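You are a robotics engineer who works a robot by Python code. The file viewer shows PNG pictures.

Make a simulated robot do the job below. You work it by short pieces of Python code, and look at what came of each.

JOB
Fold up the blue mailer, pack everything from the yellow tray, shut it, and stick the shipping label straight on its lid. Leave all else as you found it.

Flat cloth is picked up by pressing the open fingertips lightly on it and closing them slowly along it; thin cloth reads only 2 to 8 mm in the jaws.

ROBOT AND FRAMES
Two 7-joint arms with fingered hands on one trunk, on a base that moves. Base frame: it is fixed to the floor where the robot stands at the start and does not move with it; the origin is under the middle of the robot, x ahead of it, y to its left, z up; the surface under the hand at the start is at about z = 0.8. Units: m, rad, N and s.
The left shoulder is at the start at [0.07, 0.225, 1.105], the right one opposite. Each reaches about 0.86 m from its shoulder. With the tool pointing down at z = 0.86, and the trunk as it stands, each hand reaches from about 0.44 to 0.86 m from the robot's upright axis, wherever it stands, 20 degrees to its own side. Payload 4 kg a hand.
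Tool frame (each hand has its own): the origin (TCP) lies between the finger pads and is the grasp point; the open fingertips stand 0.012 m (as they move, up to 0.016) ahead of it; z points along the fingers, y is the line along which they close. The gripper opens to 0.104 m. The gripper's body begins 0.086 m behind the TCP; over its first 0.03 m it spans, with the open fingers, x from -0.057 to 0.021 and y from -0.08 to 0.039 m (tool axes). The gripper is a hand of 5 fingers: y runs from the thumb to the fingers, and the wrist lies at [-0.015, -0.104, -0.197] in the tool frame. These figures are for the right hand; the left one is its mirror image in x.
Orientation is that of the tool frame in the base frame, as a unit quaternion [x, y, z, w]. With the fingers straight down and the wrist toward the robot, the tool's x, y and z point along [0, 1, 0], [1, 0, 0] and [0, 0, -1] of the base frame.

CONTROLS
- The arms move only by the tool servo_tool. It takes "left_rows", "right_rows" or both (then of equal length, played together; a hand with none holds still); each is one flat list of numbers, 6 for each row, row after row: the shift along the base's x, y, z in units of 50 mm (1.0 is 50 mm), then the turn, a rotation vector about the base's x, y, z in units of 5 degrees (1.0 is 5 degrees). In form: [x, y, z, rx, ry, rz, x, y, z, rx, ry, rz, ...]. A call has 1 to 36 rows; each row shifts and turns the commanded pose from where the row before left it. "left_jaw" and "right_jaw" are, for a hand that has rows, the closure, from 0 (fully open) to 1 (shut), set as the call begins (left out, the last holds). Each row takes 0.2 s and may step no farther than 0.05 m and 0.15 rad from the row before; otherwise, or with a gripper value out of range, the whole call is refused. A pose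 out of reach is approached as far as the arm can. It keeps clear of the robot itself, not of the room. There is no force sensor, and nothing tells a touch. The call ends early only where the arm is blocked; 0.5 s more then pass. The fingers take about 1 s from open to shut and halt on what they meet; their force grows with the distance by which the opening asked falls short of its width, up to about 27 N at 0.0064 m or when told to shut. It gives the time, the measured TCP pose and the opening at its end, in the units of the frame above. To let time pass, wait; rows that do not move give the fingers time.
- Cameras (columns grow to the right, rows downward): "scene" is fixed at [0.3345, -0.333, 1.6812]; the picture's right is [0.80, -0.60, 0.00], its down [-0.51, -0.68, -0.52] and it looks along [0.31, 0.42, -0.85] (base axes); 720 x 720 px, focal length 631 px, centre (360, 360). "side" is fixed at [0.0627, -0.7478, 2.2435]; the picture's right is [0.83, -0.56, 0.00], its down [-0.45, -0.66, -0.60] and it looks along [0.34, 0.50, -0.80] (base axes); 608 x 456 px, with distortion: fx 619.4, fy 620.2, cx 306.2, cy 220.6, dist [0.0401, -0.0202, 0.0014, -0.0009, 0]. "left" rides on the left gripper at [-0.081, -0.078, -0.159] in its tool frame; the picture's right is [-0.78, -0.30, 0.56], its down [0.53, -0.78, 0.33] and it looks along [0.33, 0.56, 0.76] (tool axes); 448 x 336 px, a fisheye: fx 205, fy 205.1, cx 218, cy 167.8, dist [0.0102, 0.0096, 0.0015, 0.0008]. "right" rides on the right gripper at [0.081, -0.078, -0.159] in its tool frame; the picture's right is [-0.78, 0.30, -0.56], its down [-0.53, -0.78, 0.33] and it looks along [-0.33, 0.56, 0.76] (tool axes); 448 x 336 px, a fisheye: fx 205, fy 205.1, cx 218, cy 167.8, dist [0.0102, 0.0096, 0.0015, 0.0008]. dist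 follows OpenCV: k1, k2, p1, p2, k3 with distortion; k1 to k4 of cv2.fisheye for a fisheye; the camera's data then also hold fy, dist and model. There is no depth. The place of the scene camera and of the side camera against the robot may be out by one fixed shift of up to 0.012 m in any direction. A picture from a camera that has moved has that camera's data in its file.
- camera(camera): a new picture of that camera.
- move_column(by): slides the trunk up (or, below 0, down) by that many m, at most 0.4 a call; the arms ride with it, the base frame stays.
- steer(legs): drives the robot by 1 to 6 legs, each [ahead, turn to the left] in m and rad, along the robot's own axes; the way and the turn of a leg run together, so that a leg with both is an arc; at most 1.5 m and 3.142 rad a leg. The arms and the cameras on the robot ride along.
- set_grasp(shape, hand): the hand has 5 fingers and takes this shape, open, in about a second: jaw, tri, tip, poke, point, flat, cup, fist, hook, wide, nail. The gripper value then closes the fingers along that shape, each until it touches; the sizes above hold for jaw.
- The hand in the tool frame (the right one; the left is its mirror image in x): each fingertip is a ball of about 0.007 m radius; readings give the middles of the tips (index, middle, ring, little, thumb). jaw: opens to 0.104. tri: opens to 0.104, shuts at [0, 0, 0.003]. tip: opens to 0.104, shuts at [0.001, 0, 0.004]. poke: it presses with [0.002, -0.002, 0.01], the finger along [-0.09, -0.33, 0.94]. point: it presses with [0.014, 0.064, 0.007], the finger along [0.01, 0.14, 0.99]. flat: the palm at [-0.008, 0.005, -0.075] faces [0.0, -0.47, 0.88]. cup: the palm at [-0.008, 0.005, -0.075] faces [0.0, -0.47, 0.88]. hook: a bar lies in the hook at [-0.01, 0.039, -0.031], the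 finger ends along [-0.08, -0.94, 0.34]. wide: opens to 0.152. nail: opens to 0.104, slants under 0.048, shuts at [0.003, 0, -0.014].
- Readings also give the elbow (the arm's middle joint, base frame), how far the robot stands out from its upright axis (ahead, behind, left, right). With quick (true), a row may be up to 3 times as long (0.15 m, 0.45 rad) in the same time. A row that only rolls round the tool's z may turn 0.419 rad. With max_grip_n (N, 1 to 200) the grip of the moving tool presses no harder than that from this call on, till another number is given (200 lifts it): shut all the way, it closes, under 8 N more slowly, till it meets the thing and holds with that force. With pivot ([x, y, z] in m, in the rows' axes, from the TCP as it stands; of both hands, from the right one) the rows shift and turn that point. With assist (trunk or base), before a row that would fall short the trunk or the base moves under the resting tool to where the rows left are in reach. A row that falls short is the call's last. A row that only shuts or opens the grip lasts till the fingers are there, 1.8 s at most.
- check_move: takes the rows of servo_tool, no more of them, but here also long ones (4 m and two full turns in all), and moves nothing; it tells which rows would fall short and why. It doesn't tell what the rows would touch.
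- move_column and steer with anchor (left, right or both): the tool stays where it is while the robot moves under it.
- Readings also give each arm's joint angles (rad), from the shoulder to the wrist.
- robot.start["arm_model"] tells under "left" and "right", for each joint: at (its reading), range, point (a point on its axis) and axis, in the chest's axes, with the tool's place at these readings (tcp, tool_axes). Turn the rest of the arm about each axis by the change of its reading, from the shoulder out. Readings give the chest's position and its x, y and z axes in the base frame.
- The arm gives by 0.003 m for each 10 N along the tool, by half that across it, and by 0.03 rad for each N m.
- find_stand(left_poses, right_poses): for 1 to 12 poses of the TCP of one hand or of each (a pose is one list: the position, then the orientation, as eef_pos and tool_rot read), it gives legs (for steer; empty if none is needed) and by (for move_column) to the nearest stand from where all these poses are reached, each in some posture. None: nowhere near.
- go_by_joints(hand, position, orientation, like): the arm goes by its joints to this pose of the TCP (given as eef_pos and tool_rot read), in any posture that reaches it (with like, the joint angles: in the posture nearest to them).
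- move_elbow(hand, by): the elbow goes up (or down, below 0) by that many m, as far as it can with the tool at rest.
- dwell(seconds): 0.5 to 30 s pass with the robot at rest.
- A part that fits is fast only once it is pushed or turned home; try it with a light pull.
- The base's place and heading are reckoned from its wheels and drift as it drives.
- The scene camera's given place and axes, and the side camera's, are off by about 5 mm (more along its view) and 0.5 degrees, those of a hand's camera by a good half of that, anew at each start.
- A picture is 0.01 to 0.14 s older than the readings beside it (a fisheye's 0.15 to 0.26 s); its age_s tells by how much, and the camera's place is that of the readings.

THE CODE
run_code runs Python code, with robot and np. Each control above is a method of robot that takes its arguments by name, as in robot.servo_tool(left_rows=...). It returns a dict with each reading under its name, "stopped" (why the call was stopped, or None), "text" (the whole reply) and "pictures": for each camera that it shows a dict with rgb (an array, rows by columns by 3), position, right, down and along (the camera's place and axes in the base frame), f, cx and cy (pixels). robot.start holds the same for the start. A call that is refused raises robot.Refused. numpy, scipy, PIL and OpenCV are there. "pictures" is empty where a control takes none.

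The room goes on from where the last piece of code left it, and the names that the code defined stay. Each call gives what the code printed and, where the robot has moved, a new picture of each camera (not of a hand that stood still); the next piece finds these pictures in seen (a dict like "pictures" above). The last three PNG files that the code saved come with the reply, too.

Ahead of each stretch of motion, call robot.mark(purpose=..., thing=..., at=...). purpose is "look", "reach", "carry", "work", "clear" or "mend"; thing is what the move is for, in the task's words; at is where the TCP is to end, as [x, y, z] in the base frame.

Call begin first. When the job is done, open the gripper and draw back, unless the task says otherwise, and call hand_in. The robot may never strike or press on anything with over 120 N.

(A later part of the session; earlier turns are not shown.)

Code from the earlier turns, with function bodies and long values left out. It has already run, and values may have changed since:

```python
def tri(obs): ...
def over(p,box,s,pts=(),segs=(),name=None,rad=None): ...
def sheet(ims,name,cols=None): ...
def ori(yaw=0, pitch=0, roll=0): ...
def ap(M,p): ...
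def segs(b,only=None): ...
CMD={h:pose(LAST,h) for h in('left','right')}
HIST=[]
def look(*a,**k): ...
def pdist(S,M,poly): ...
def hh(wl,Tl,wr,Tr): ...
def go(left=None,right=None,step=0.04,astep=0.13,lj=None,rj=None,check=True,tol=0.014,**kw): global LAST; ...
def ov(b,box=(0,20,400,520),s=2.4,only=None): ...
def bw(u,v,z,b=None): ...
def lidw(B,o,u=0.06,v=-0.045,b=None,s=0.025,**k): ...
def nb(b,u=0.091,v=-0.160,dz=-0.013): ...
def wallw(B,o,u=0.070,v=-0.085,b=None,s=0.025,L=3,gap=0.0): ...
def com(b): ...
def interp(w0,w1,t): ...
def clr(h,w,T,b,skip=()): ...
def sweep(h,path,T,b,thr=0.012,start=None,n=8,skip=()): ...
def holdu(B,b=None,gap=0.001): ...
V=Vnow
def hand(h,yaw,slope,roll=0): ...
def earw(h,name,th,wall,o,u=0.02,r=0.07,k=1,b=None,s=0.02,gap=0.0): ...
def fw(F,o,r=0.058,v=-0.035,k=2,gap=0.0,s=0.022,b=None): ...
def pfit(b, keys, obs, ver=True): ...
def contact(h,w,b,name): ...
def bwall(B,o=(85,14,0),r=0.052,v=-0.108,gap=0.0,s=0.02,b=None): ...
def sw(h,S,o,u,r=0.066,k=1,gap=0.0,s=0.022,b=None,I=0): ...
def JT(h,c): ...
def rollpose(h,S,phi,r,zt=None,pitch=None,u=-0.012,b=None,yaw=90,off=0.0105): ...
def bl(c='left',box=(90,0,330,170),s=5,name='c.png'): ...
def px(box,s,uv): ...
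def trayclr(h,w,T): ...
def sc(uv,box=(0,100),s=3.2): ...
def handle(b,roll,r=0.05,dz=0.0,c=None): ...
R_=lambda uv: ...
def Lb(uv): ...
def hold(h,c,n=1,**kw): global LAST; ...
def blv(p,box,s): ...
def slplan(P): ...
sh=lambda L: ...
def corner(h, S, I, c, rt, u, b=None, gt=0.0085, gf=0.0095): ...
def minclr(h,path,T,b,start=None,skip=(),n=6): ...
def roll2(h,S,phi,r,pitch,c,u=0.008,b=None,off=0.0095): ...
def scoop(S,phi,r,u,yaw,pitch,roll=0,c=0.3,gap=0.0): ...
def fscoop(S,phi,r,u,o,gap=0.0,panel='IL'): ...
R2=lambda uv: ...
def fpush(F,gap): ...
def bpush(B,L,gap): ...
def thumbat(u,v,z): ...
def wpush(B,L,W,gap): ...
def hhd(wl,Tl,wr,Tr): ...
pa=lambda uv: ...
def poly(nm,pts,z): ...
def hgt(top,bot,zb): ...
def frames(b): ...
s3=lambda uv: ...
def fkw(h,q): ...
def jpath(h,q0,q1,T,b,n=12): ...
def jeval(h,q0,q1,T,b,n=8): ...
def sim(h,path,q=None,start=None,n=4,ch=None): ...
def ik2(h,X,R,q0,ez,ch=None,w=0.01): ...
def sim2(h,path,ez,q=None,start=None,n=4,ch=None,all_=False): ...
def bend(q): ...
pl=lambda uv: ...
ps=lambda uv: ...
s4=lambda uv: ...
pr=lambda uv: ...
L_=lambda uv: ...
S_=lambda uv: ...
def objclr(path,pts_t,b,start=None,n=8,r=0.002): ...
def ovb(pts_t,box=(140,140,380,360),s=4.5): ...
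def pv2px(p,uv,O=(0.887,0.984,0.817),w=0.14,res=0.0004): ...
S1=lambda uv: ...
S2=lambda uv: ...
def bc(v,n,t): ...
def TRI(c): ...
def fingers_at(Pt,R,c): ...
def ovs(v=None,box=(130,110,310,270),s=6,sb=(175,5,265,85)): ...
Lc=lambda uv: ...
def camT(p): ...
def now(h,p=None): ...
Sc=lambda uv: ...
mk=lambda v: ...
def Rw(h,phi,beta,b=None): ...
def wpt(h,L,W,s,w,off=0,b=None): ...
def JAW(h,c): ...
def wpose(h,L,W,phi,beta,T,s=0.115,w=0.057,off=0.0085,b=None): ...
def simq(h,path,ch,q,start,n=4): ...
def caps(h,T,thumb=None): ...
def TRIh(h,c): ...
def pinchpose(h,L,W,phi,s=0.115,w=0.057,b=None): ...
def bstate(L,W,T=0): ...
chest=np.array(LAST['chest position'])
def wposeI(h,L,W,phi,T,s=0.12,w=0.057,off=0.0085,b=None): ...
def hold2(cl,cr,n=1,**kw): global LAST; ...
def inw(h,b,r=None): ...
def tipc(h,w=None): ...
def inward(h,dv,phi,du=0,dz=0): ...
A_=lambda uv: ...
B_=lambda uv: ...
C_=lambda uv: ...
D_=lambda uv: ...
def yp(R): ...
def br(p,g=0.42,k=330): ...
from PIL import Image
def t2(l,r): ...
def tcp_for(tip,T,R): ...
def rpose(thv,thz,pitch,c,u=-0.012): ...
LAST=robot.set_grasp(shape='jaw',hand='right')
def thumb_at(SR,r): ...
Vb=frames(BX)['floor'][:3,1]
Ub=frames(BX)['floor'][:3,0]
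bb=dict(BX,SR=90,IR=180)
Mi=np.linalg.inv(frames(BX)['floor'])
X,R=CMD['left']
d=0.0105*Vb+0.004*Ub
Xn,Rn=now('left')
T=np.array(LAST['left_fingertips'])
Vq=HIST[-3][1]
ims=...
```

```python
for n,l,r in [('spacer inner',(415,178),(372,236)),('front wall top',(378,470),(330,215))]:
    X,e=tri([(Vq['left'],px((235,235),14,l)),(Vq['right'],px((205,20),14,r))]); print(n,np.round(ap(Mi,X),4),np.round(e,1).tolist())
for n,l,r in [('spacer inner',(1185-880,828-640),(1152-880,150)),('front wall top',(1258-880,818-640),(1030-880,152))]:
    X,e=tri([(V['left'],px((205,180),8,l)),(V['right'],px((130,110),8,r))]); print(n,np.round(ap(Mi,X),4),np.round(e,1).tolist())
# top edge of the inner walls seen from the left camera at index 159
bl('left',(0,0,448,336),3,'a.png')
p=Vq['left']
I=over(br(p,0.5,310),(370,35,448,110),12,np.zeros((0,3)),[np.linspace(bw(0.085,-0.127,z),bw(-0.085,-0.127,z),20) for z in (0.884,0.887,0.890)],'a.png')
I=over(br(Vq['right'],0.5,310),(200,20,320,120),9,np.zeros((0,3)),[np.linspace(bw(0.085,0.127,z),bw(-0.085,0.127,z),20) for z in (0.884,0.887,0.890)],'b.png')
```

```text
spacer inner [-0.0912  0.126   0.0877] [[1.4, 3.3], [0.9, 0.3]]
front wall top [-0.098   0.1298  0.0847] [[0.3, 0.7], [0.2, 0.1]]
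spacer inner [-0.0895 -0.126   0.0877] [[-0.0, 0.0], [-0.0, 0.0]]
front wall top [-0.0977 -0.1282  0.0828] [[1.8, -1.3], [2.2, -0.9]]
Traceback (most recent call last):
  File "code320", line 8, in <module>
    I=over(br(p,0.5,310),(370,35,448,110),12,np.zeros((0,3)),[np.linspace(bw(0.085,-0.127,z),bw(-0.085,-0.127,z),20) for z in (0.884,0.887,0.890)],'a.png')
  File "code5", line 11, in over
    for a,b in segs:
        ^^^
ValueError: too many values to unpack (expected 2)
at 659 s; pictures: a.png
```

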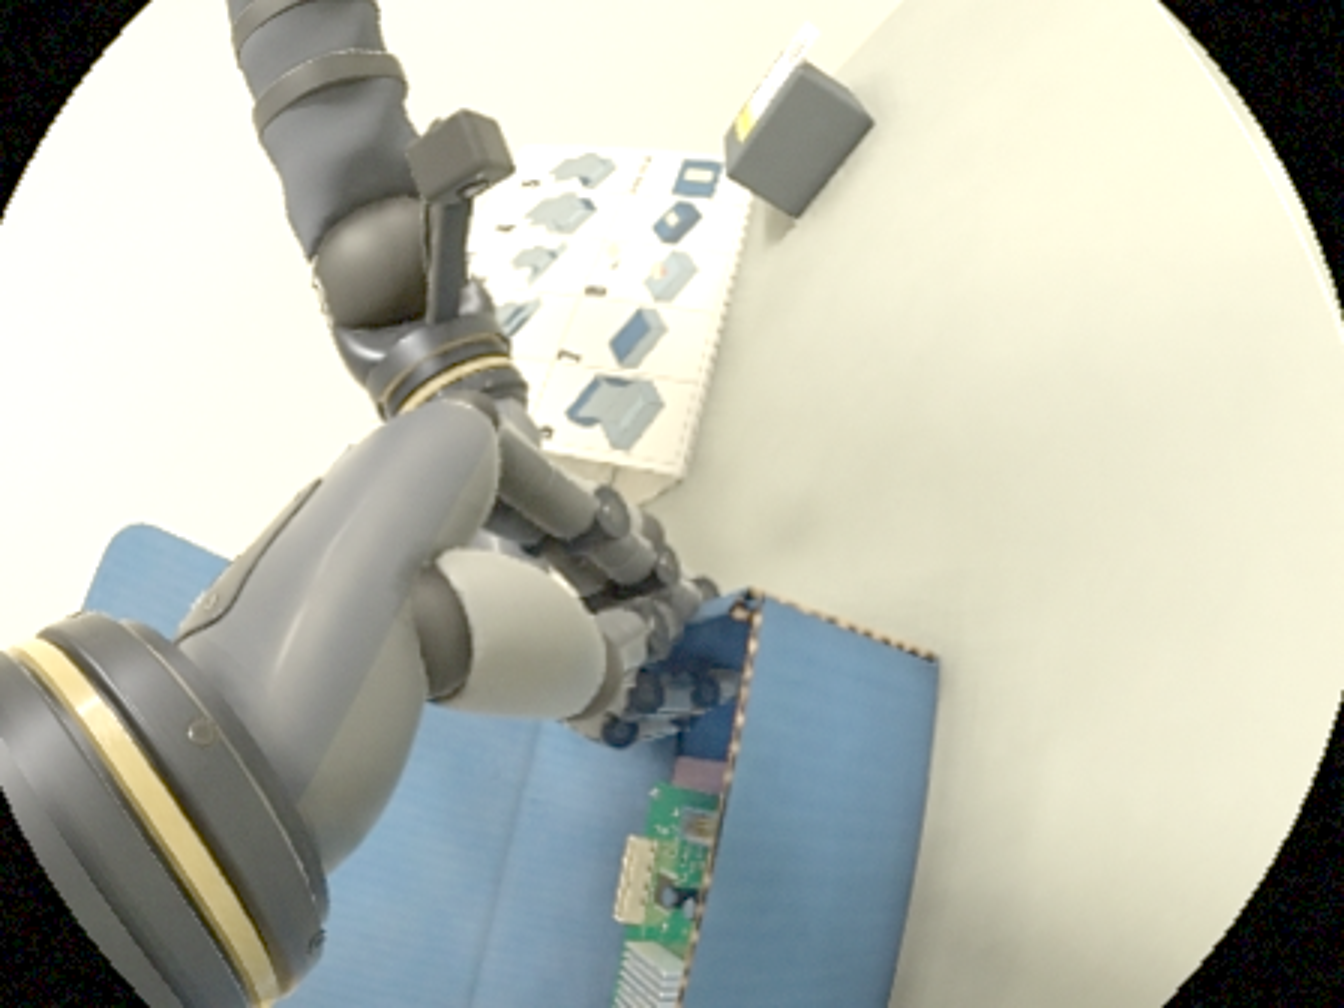

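```python
X,R=CMD['left']
go(left=[(X+0.002*Vb+np.array([0,0,-0.005]),R,0.003)],check=False)
look(bb); Va=V
hold('right',0.72,3)
look(bb)
Xn,Rn=now('left'); T=np.array(LAST['left_fingertips'])
print([np.round(ap(Mi,Xn+Rn@T[k]),4).tolist() for k in (0,1,4)],LAST['right_finger_gap'],LAST['right_eef_pos'])
ims=[Image.fromarray(br(p,0.55,300)['rgb']).crop((130,110,240,190)).resize((880,640),Image.BICUBIC) for p in (Va['right'],V['right'])]
ims+=[Image.fromarray(br(p,0.55,300)['rgb']).crop((205,180,315,260)).resize((880,640),Image.BICUBIC) for p in (Va['left'],V['left'])]
sheet(ims,'a.png',2)
```

```text
left t 659.3 pos [0.5433 0.2525 0.897 ] err mm [ 1.9 -3.2  6.5] deg [-0.3 -0.9  0.3] gap 0.0001 q [0.915, 0.271, -1.955, 1.941, -0.386, -1.194, 1.18] el [0.5018, 0.6496, 1.1074]
t 661.5 None [0.5937, 0.2506, 0.8382] 0.0299 [[0.0063, 0.0206, 0.0037], [-0.0119, 0.0207, 0.004], [-0.028, 0.0221, 0.0001], [-0.0425, 0.0239, -0.0122], [-0.0001, -0.0226, 0.0029]]
[[-0.0662, -0.1343, 0.0882], [-0.0522, -0.1234, 0.0956], [-0.0628, -0.126, 0.0918]] 0.0299 [0.5937, 0.2506, 0.8382]
at 662 s; pictures: scene, right, side, b.png, c.png, a.png
```

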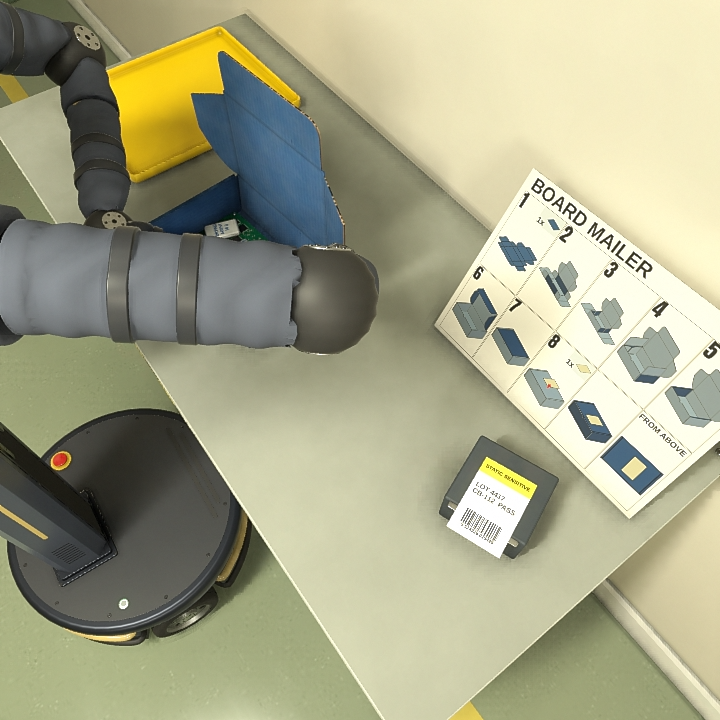

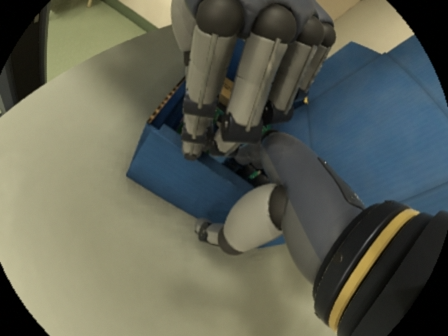

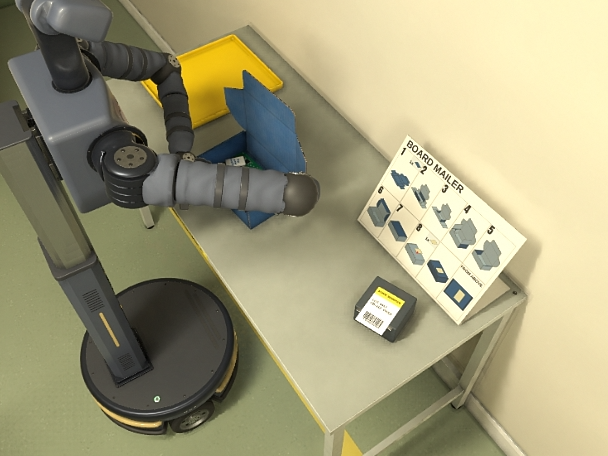

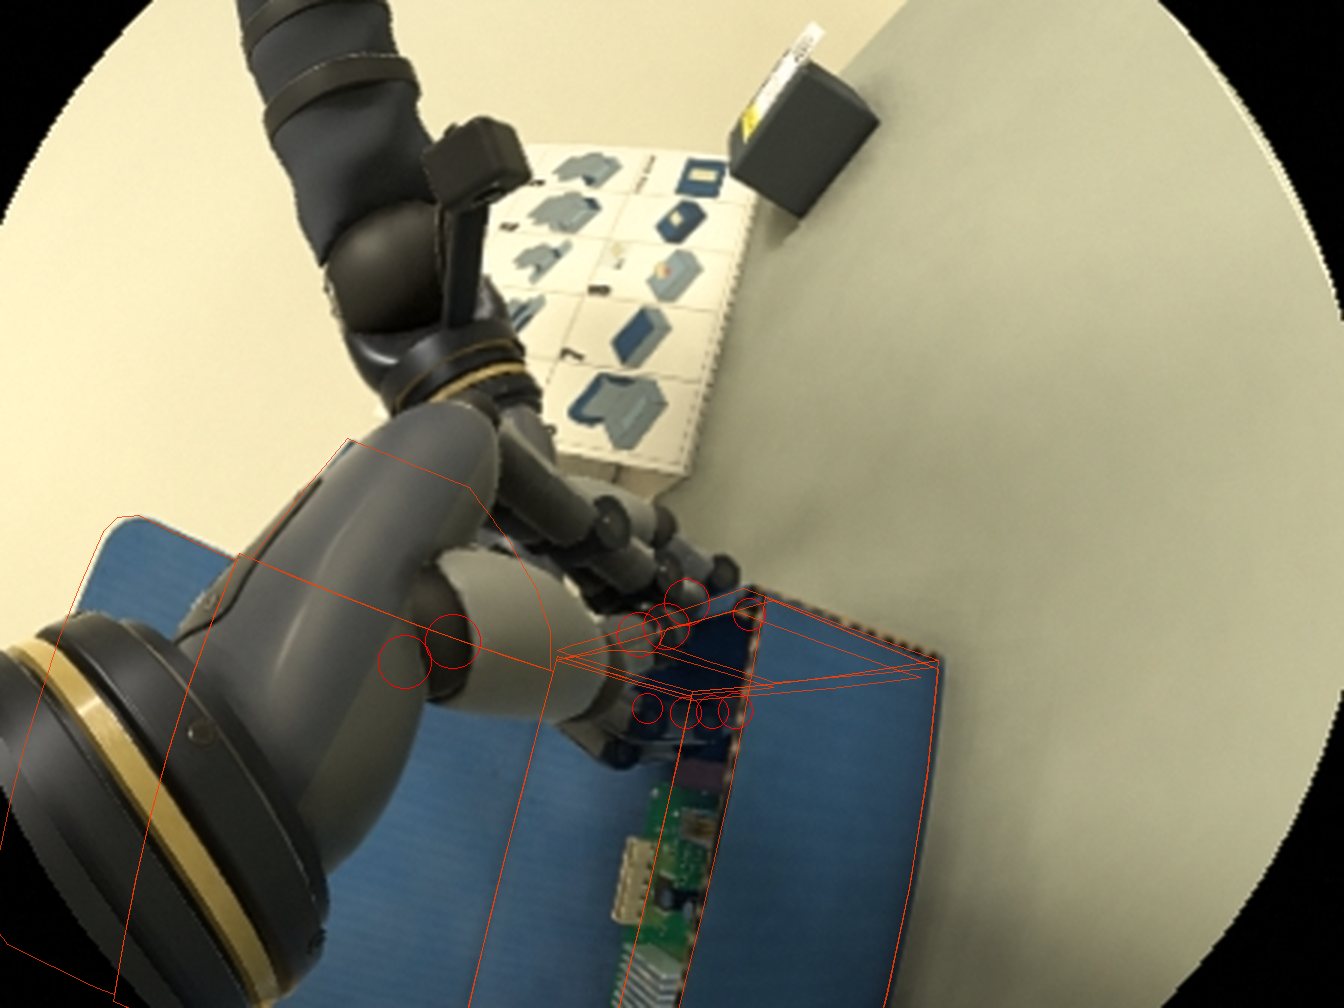

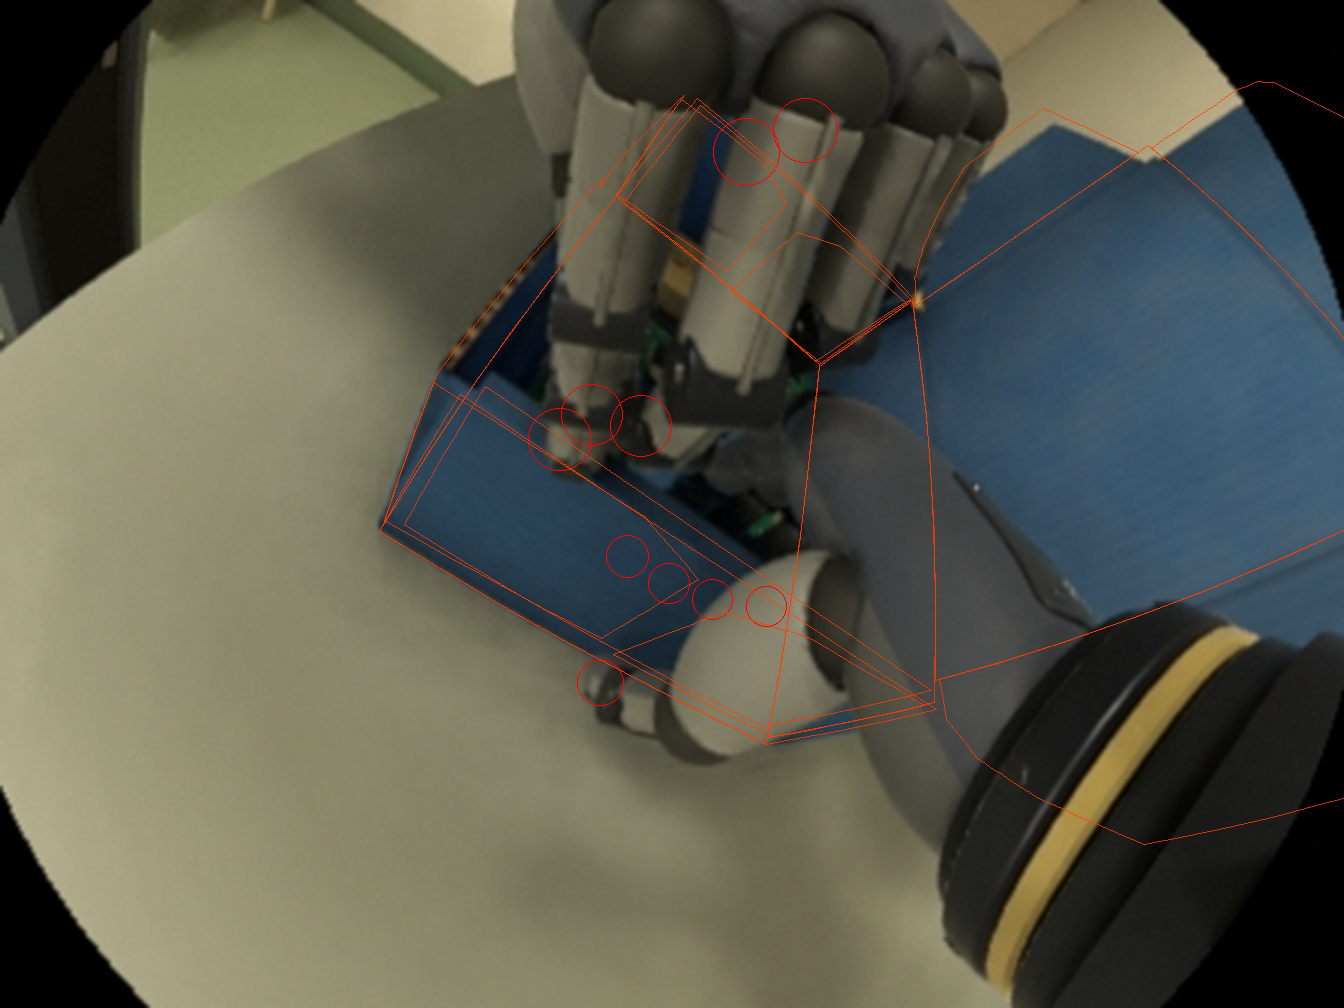

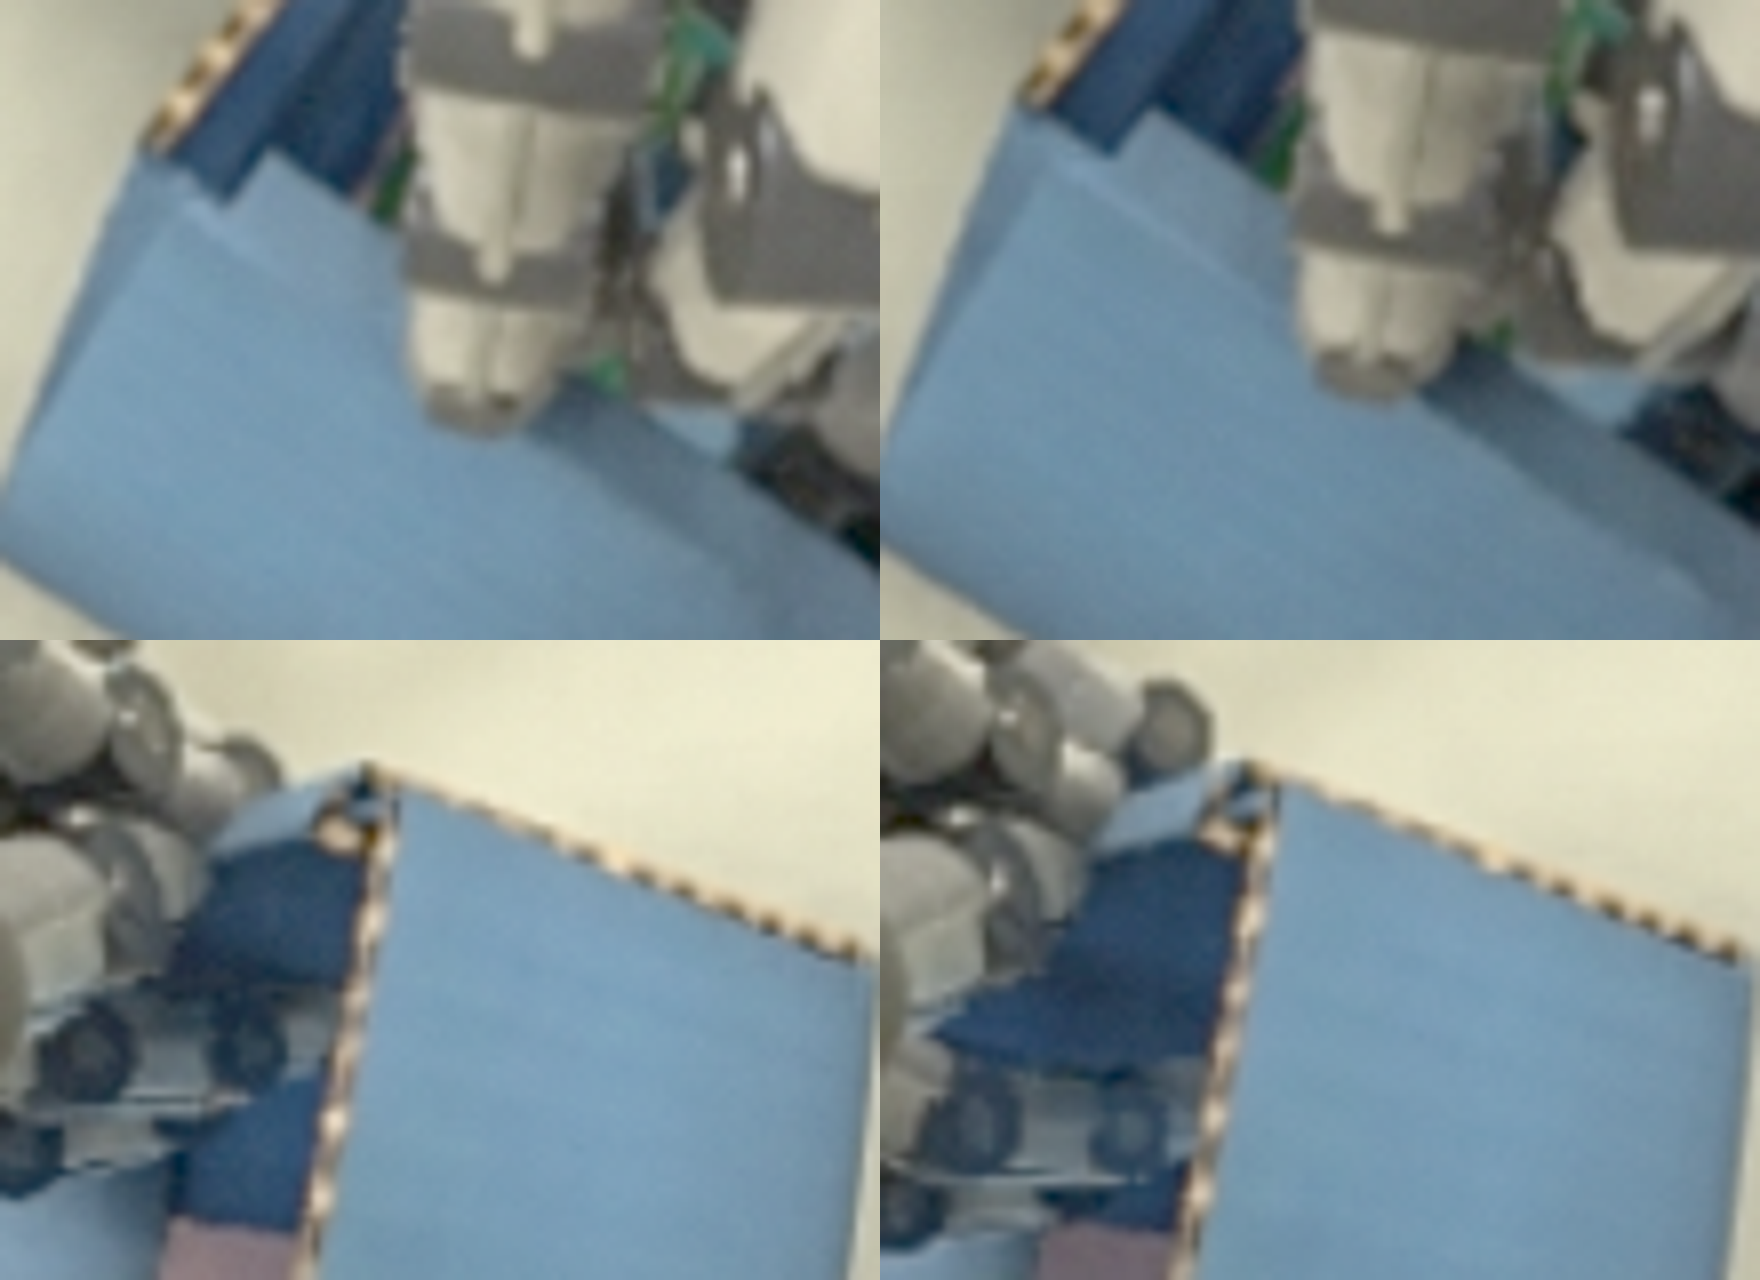

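```python
TLs=np.array([[-0.0109,0.0006,0.0031],[0.0095,0.0005,0.0028],[0.0242,-0.0043,-0.0657],[0.0372,-0.0054,-0.0711],[0.0006,-0.0005,0.0006]])
wRn=now('right'); TRn=np.array(LAST['right_fingertips'])
for yaw,pit,rol in [(-60,5,8),(-70,5,8),(-50,5,5),(-60,10,10),(-75,8,12),(-40,5,0)]:
    R=ori(yaw,pit,rol); X=bw(0.006,0.055,0.829)-R@np.array([0,0,0.003])
    mid=(bw(-0.02,0.04,0.91),interp(CMD['left'],(X,R),0.8)[1]); X2=X-0.028*Vb
    o=simq('left',[mid,(X,R),(X2,R)],chest,LAST['left_joint angles'],CMD['left'],6)
    c=clr('left',(X,R),TLs,bb)
    print((yaw,pit,rol),hh((X2,R),TLs,wRn,TRn),np.round(o[1][0],2),round(max(x[1] for x in o)*1e3,1),[np.round(ap(Mi,X+R@TLs[k]),3).tolist() for k in (0,1,4)],{k:(round(v[0]*1e3),v[1]) for k,v in c.items() if v[0]<0.025})
```

```text
(-60, 5, 8) palm-f1 65 [ 1.16  0.73 -2.09  1.91  0.03 -0.52  1.1 ] 0.0 [[-0.004, 0.05, 0.026], [0.015, 0.058, 0.03], [0.006, 0.056, 0.03]] {'floor': (18, 'f0'), 'table': (21, 'f0')}
(-70, 5, 8) f1-f1 66 [ 1.26  0.71 -2.19  1.86  0.05 -0.34  1.03] 0.0 [[-0.004, 0.052, 0.026], [0.015, 0.057, 0.03], [0.006, 0.056, 0.03]] {'floor': (18, 'f0'), 'IL': (24, 'th'), 'table': (21, 'f0')}
(-50, 5, 5) palm-f1 66 [ 1.09  0.74 -2.    1.93  0.04 -0.64  1.19] 0.0 [[-0.003, 0.048, 0.027], [0.014, 0.06, 0.029], [0.006, 0.056, 0.03]] {'floor': (19, 'f0'), 'table': (22, 'f0')}
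(-60, 10, 10) f0-f1 71 [ 1.09  0.77 -2.05  1.91 -0.2  -0.5   1.2 ] 0.0 [[-0.004, 0.05, 0.026], [0.015, 0.058, 0.03], [0.006, 0.056, 0.03]] {'floor': (18, 'f0'), 'IL': (23, 'th'), 'table': (21, 'f0')}
(-75, 8, 12) f1-f1 66 [ 1.22  0.74 -2.17  1.86 -0.15 -0.28  1.05] 0.0 [[-0.004, 0.053, 0.026], [0.015, 0.056, 0.03], [0.006, 0.056, 0.03]] {'floor': (18, 'f0'), 'EFL': (23, 'th'), 'SL': (25, 'th'), 'IL': (19, 'th'), 'table': (21, 'f0')}
(-40, 5, 0) f0-f1 72 [ 1.01  0.76 -1.92  1.94  0.04 -0.71  1.31] 0.0 [[-0.001, 0.047, 0.028], [0.013, 0.061, 0.028], [0.006, 0.056, 0.03]] {'floor': (20, 'f0'), 'table': (23, 'f0')}
at 662 s; pictures: none, as the robot has not moved
```

```python
Rh=ori(-62,5,8); Xh=bw(0.008,0.054,0.829)-Rh@np.array([0,0,0.003])
X,R=CMD['left']
a1=(X+np.array([-0.003,0.004,0.028]),R); a2=(bw(-0.035,-0.04,0.925),interp(CMD['left'],(Xh,Rh),0.6)[1]); a3=(Xh+np.array([0,0,0.03]),Rh)
sweep('left',[a1,a2,a3],TLs,bb,0.012)
XR_,RR_=CMD['right']; rr=(XR_+0.0085*Vb+np.array([0,0,0.012]),RR_)
print([hh(interp(a1,a2,t),TLs,wRn,TRn) for t in (0,.25,.5,.75,1)])
robot.mark(purpose='mend',thing='circuit board, back to the middle of the mailer',at=[float(x) for x in Xh-0.028*Vb])
go(left=[a1,a2,a3],right=[CMD['right'],CMD['right'],rr],step=0.035,max_grip_n=12)
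look(bb); ov(bb,(120,100,420,400),3.2)
```

```text
l 0 [0.538 0.26  0.919] EFR:f0 -1i@0.1 | SR:f0 -2i@0.1 | IR:f0 -6i@0.1
l 1 [0.56  0.341 0.925] 
l 2 [0.592 0.439 0.862] 
['f1-palm 17', 'f1-palm 12', 'f1-palm 17', 'f1-palm 28', 'f1-palm 40']
8 rows: every row is in reach
left t 664.3 pos [0.5918 0.4411 0.8633] err mm [0.1 1.9 1.3] deg [-0.  -0.2  0.3] gap 0.0001 q [1.229, 0.775, -2.077, 1.983, 0.147, -0.524, 0.983] el [0.4869, 0.7986, 1.2188]
right t 664.3 pos [0.5933 0.2598 0.8507] err mm [ 2.  -1.2 -2.7] deg [ 0.2  0.1 -0.2] gap 0.0256 q [1.45, 0.565, -2.307, 1.576, -0.51, 0.415, 1.477] el [0.4986, -0.0364, 1.2613]
at 665 s; pictures: scene, right, left, side, c.png, a.png, b.png
```

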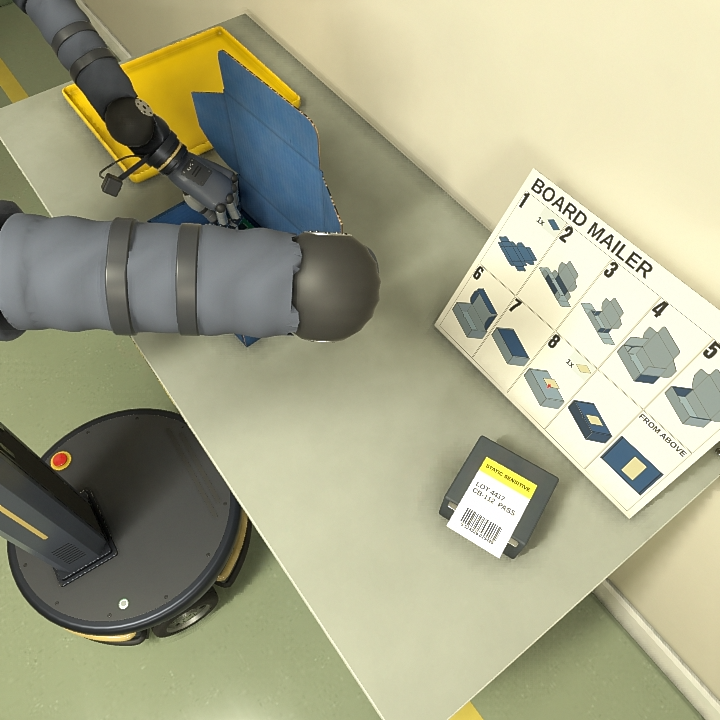

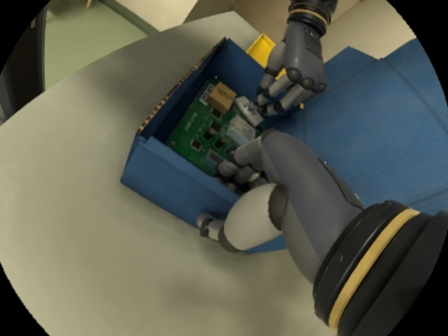

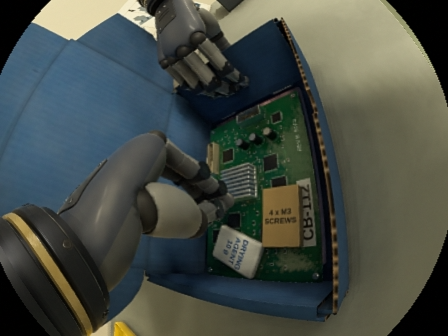

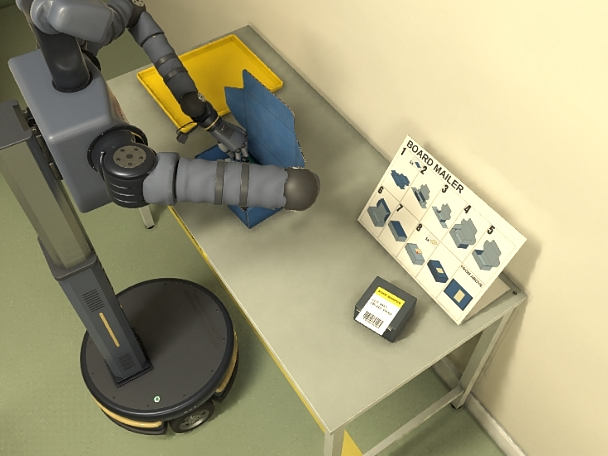

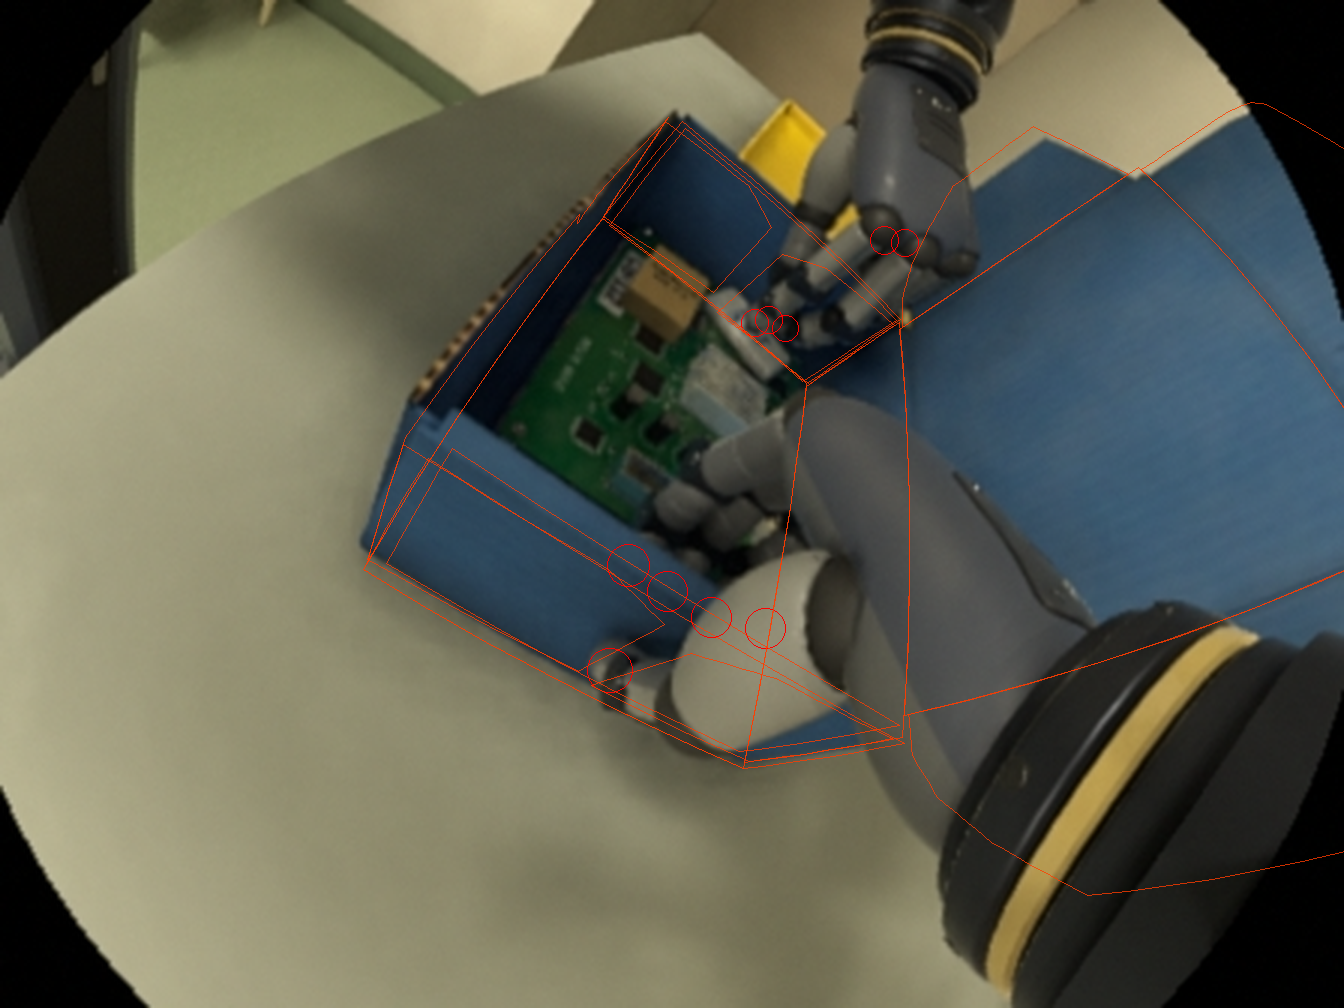

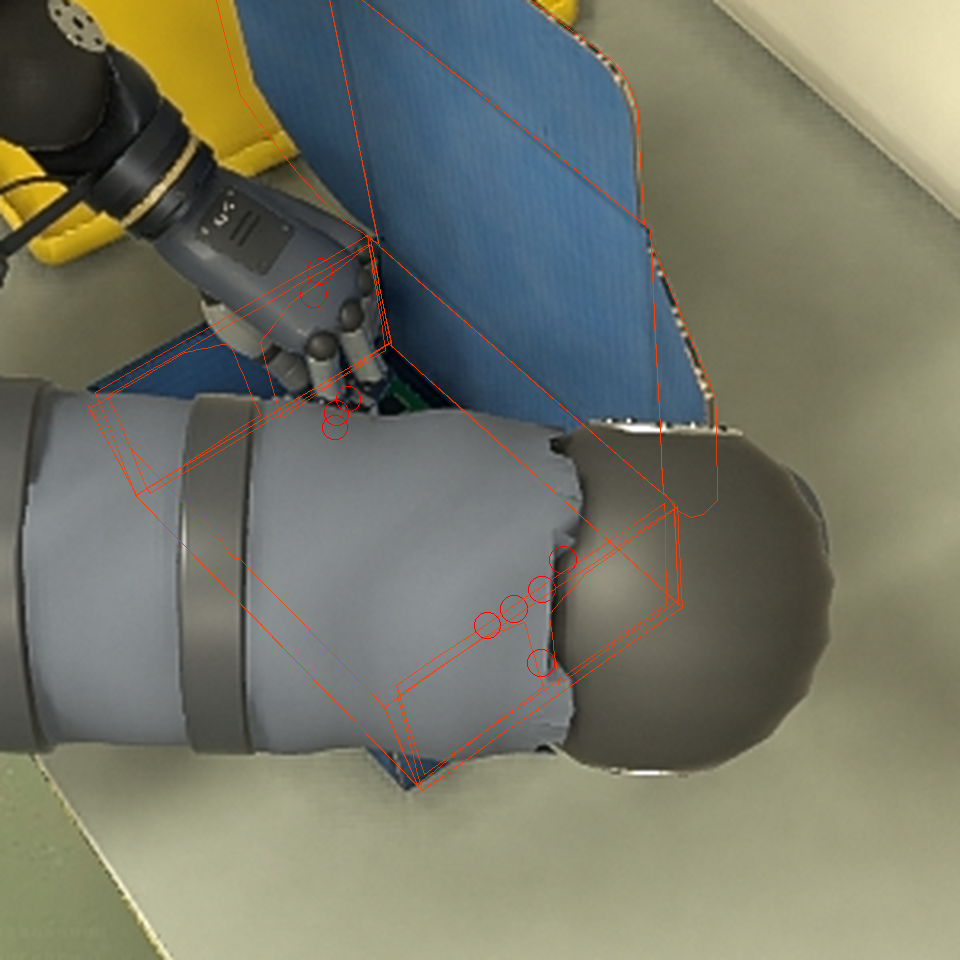

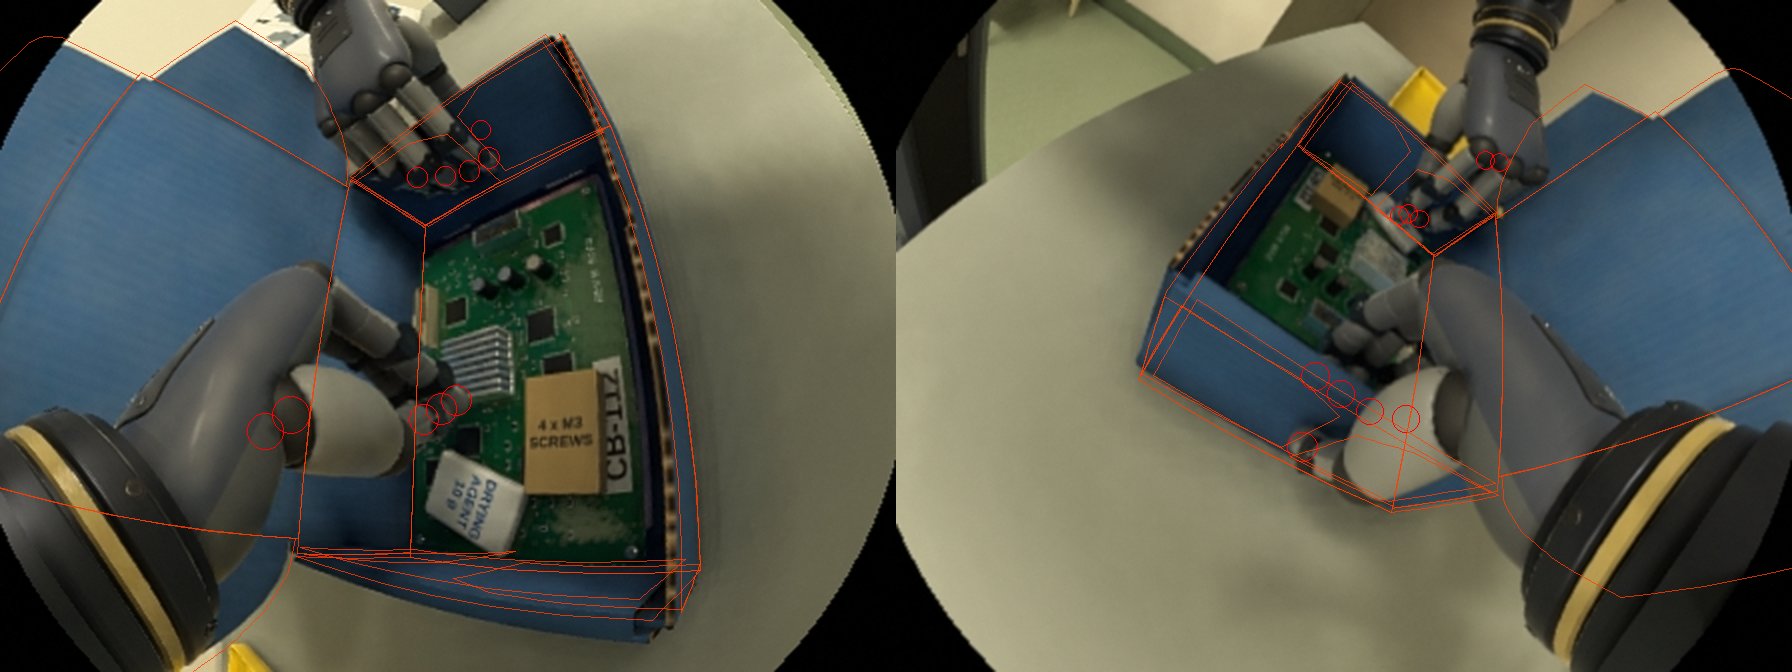

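```python
for i in (101,103,105,106,158,159,161):
    r=HIST[i][0]; print(i,r['right_eef_pos'],r['right_finger_gap'],r['right_fingertips'])
over(br(V['left'],0.6,290),(120,0,380,336),4.5,np.zeros((0,3)),segs(bb,['F','B','floor','L']),'a.png')
over(br(V['right'],0.6,290),(100,20,360,280),5,np.zeros((0,3)),segs(bb,['F','B','floor','L']),'b.png')
```

```text
101 [0.6261, 0.2767, 0.8412] 0.0082 [[0.0046, 0.0097, 0.0035], [-0.0125, 0.0109, 0.0031], [-0.0271, 0.0115, -0.0008], [-0.0429, 0.0106, -0.0113], [0.0001, -0.008, 0.0008]]
103 [0.6372, 0.2587, 0.8395] 0.0059 [[0.005, 0.0045, 0.0037], [-0.0111, 0.0068, 0.0036], [-0.027, 0.0099, -0.0007], [-0.0422, 0.0072, -0.0123], [-0.0041, -0.0159, 0.0035]]
105 [0.6368, 0.2583, 0.8383] 0.0031 [[0.0072, 0.0028, 0.0021], [-0.0121, 0.005, 0.0015], [-0.0275, 0.0064, -0.0004], [-0.0429, 0.0069, -0.011], [-0.0049, -0.0144, 0.003]]
106 [0.6367, 0.2597, 0.8374] 0.0054 [[0.0061, 0.0038, 0.0029], [-0.0109, 0.0064, 0.0026], [-0.0269, 0.0074, 0.0005], [-0.0432, 0.0061, -0.0119], [-0.0048, -0.0146, 0.0036]]
158 [0.5926, 0.2512, 0.848] 0.0093 [[0.0142, 0.0087, 0.0024], [-0.0116, 0.0086, 0.0026], [-0.0285, 0.0109, -0.0012], [-0.042, 0.012, -0.0127], [0.0037, -0.0071, 0.0006]]
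159 [0.591, 0.2498, 0.845] 0.0095 [[0.0072, 0.0104, 0.0027], [-0.0113, 0.0105, 0.0021], [-0.0285, 0.0109, -0.0012], [-0.0414, 0.0116, -0.012], [0.0021, -0.0079, 0.0014]]
161 [0.5898, 0.2503, 0.8448] 0.0098 [[0.0075, 0.0096, 0.003], [-0.0113, 0.0107, 0.0025], [-0.0285, 0.0109, -0.0012], [-0.0414, 0.0116, -0.012], [0.0021, -0.0079, 0.0014]]
at 665 s; pictures: a.png, b.png
```

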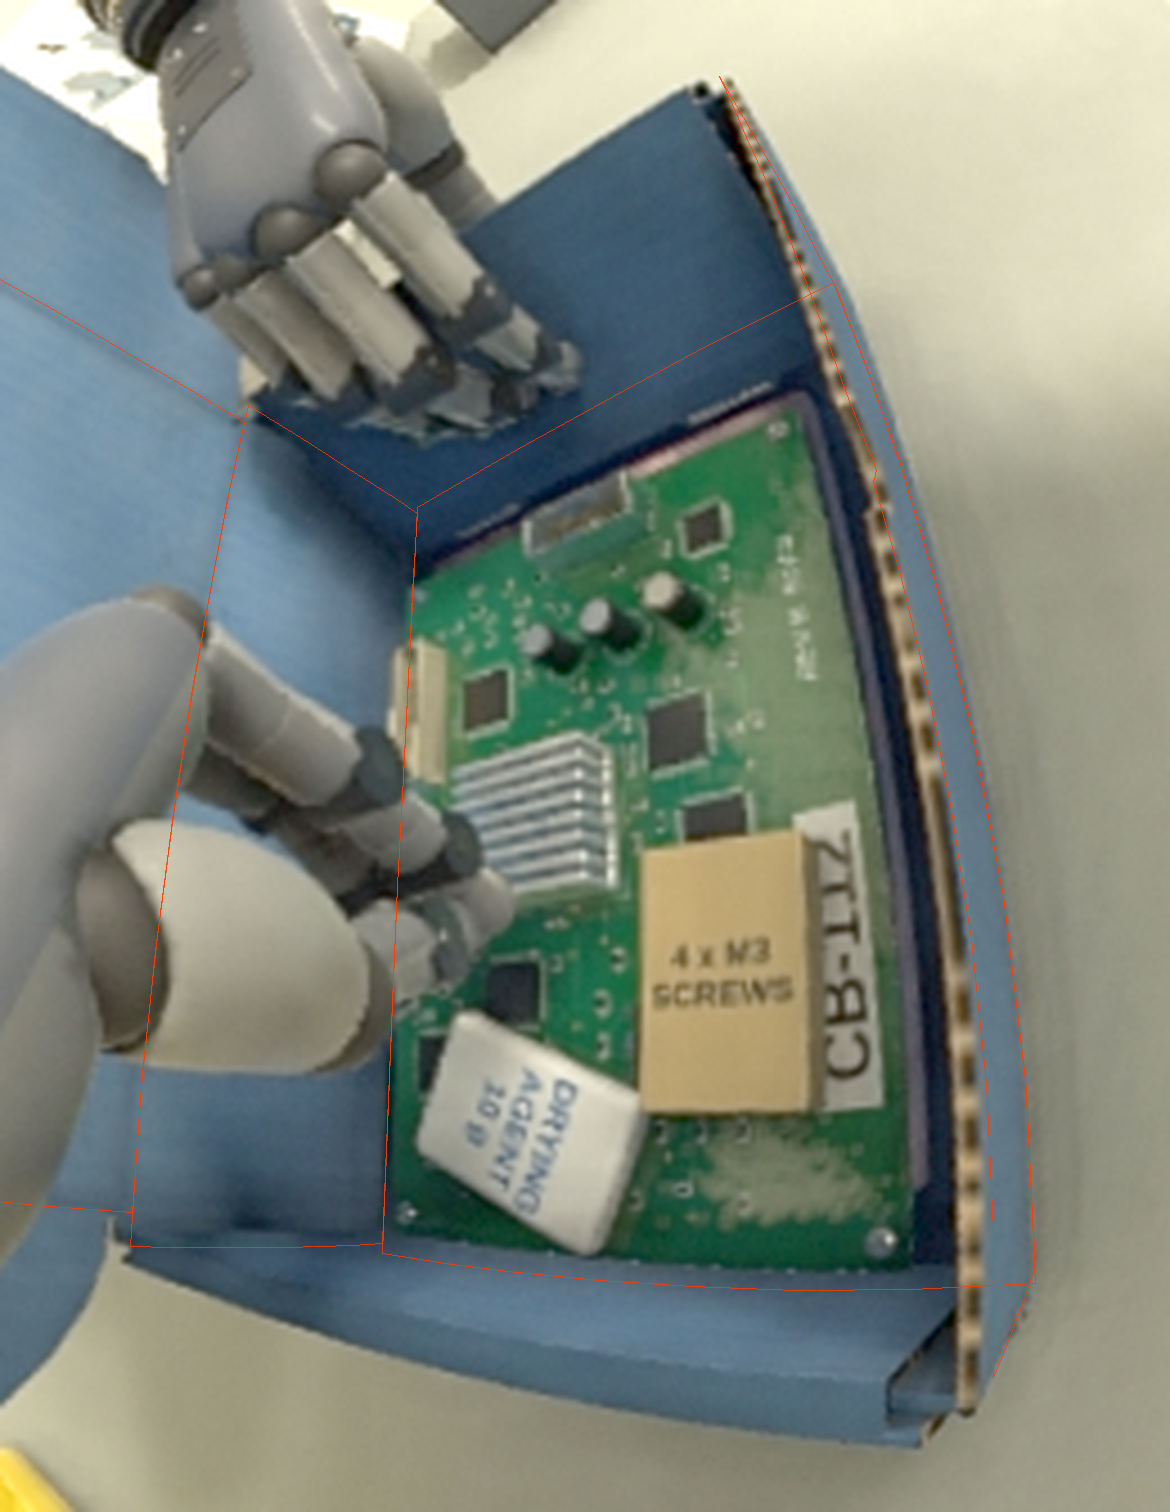

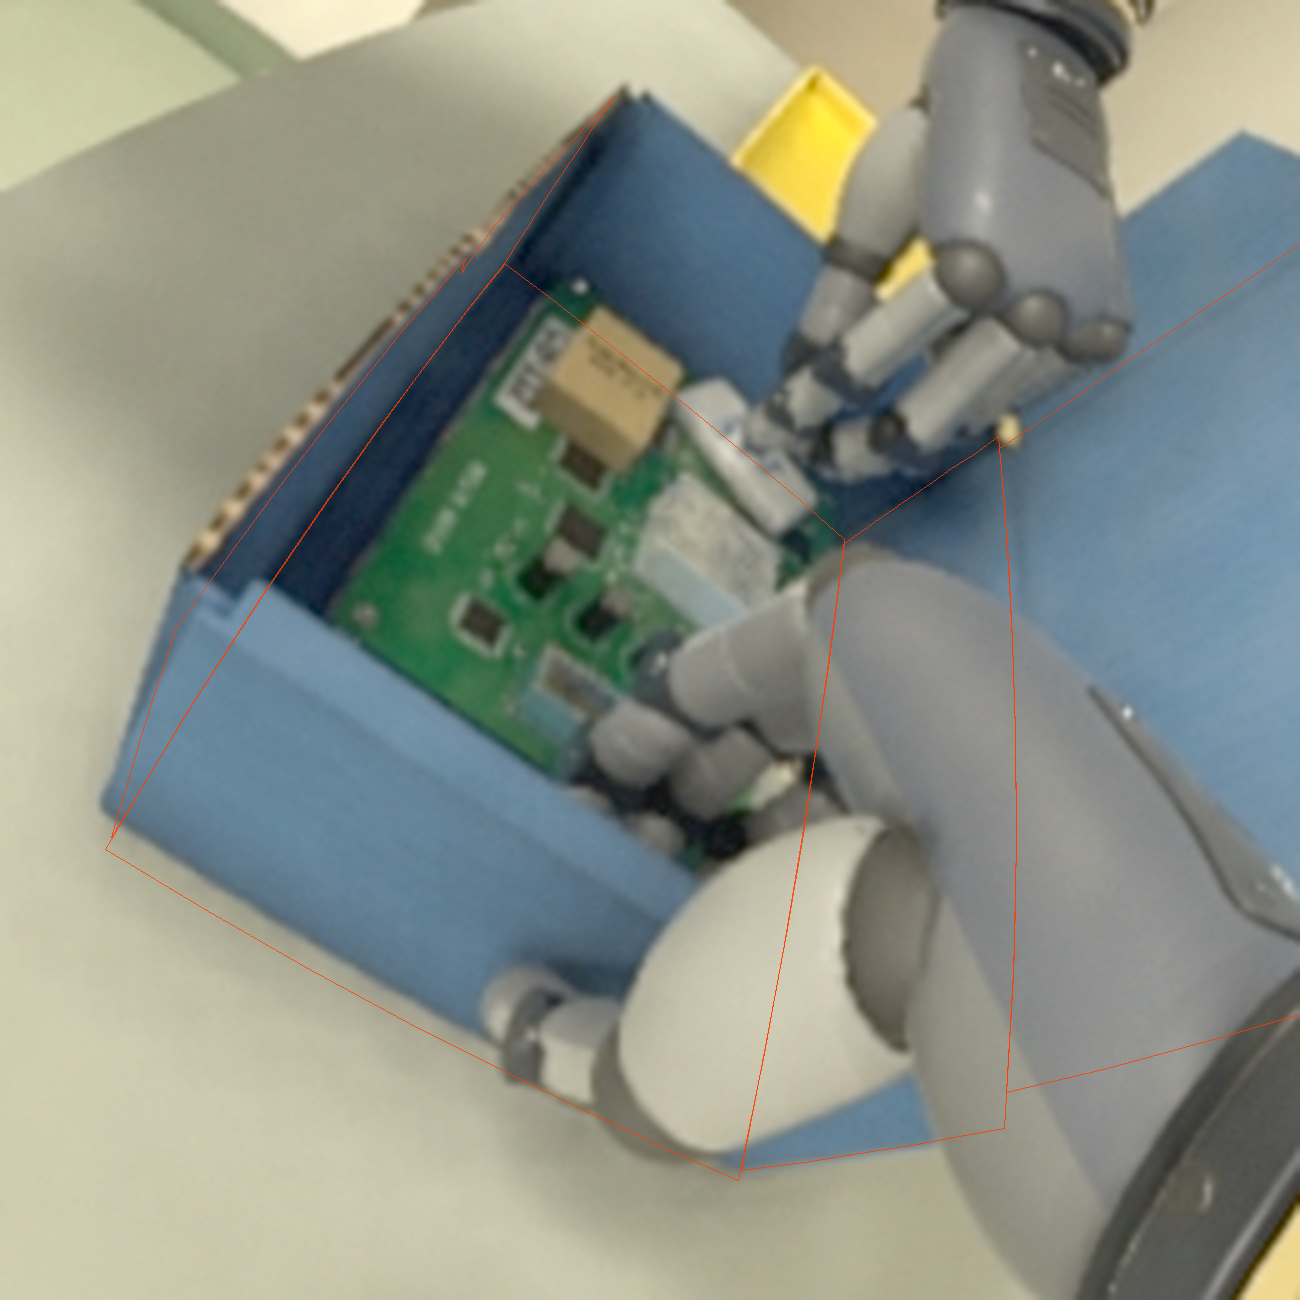

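```python
pl=lambda uv:px((120,0),4.5,uv); pr=lambda uv:px((100,20),5,uv)
obs=[('right','floor',(-0.0905,-0.1355),pr((103,805))),('right','F',(-0.082,-0.130),pr((188,565))),('right','F',(-0.082,0.130),pr((628,90))),('right','L',(0.001,0.124),pr((1012,430))),
     ('left','F',(-0.082,-0.130),pl((727,80))),('left','F',(-0.082,0.130),pl((966,1408))),('left','L',(0.001,0.124),pl((116,1222))),('left','L',(0.001,-0.124),pl((243,408)))]
b1=pfit(dict(bb,rx=0,ry=0),['x','y','z','yaw','rx','ry','F'],obs)
b2=pfit(dict(bb,rx=0,ry=0),['x','y','yaw','F'],obs)
ov(dict(b1,IR=160),(120,100,420,400),3.2)
```

```text
{'x': 0.5876, 'y': 0.3879, 'z': 0.8045, 'yaw': 4.9408, 'rx': -0.1993, 'ry': -0.7532, 'F': 86.9576} [-1.8  1.6  0.2  1.5 -0.2  0.8 -0.6  1.3  0.3 -1.5  0.3  2.2 -0.6  0.3 -0.7 -0.2]
{'x': 0.5883, 'y': 0.3888, 'yaw': 4.7548, 'F': 85.7135} [-1.4  1.9 -0.6  2.6 -0.5  1.7 -1.5  3.2  2.   0.5  0.   2.6  1.9  0.3  1.4  2. ]
at 665 s; pictures: a.png, b.png
```

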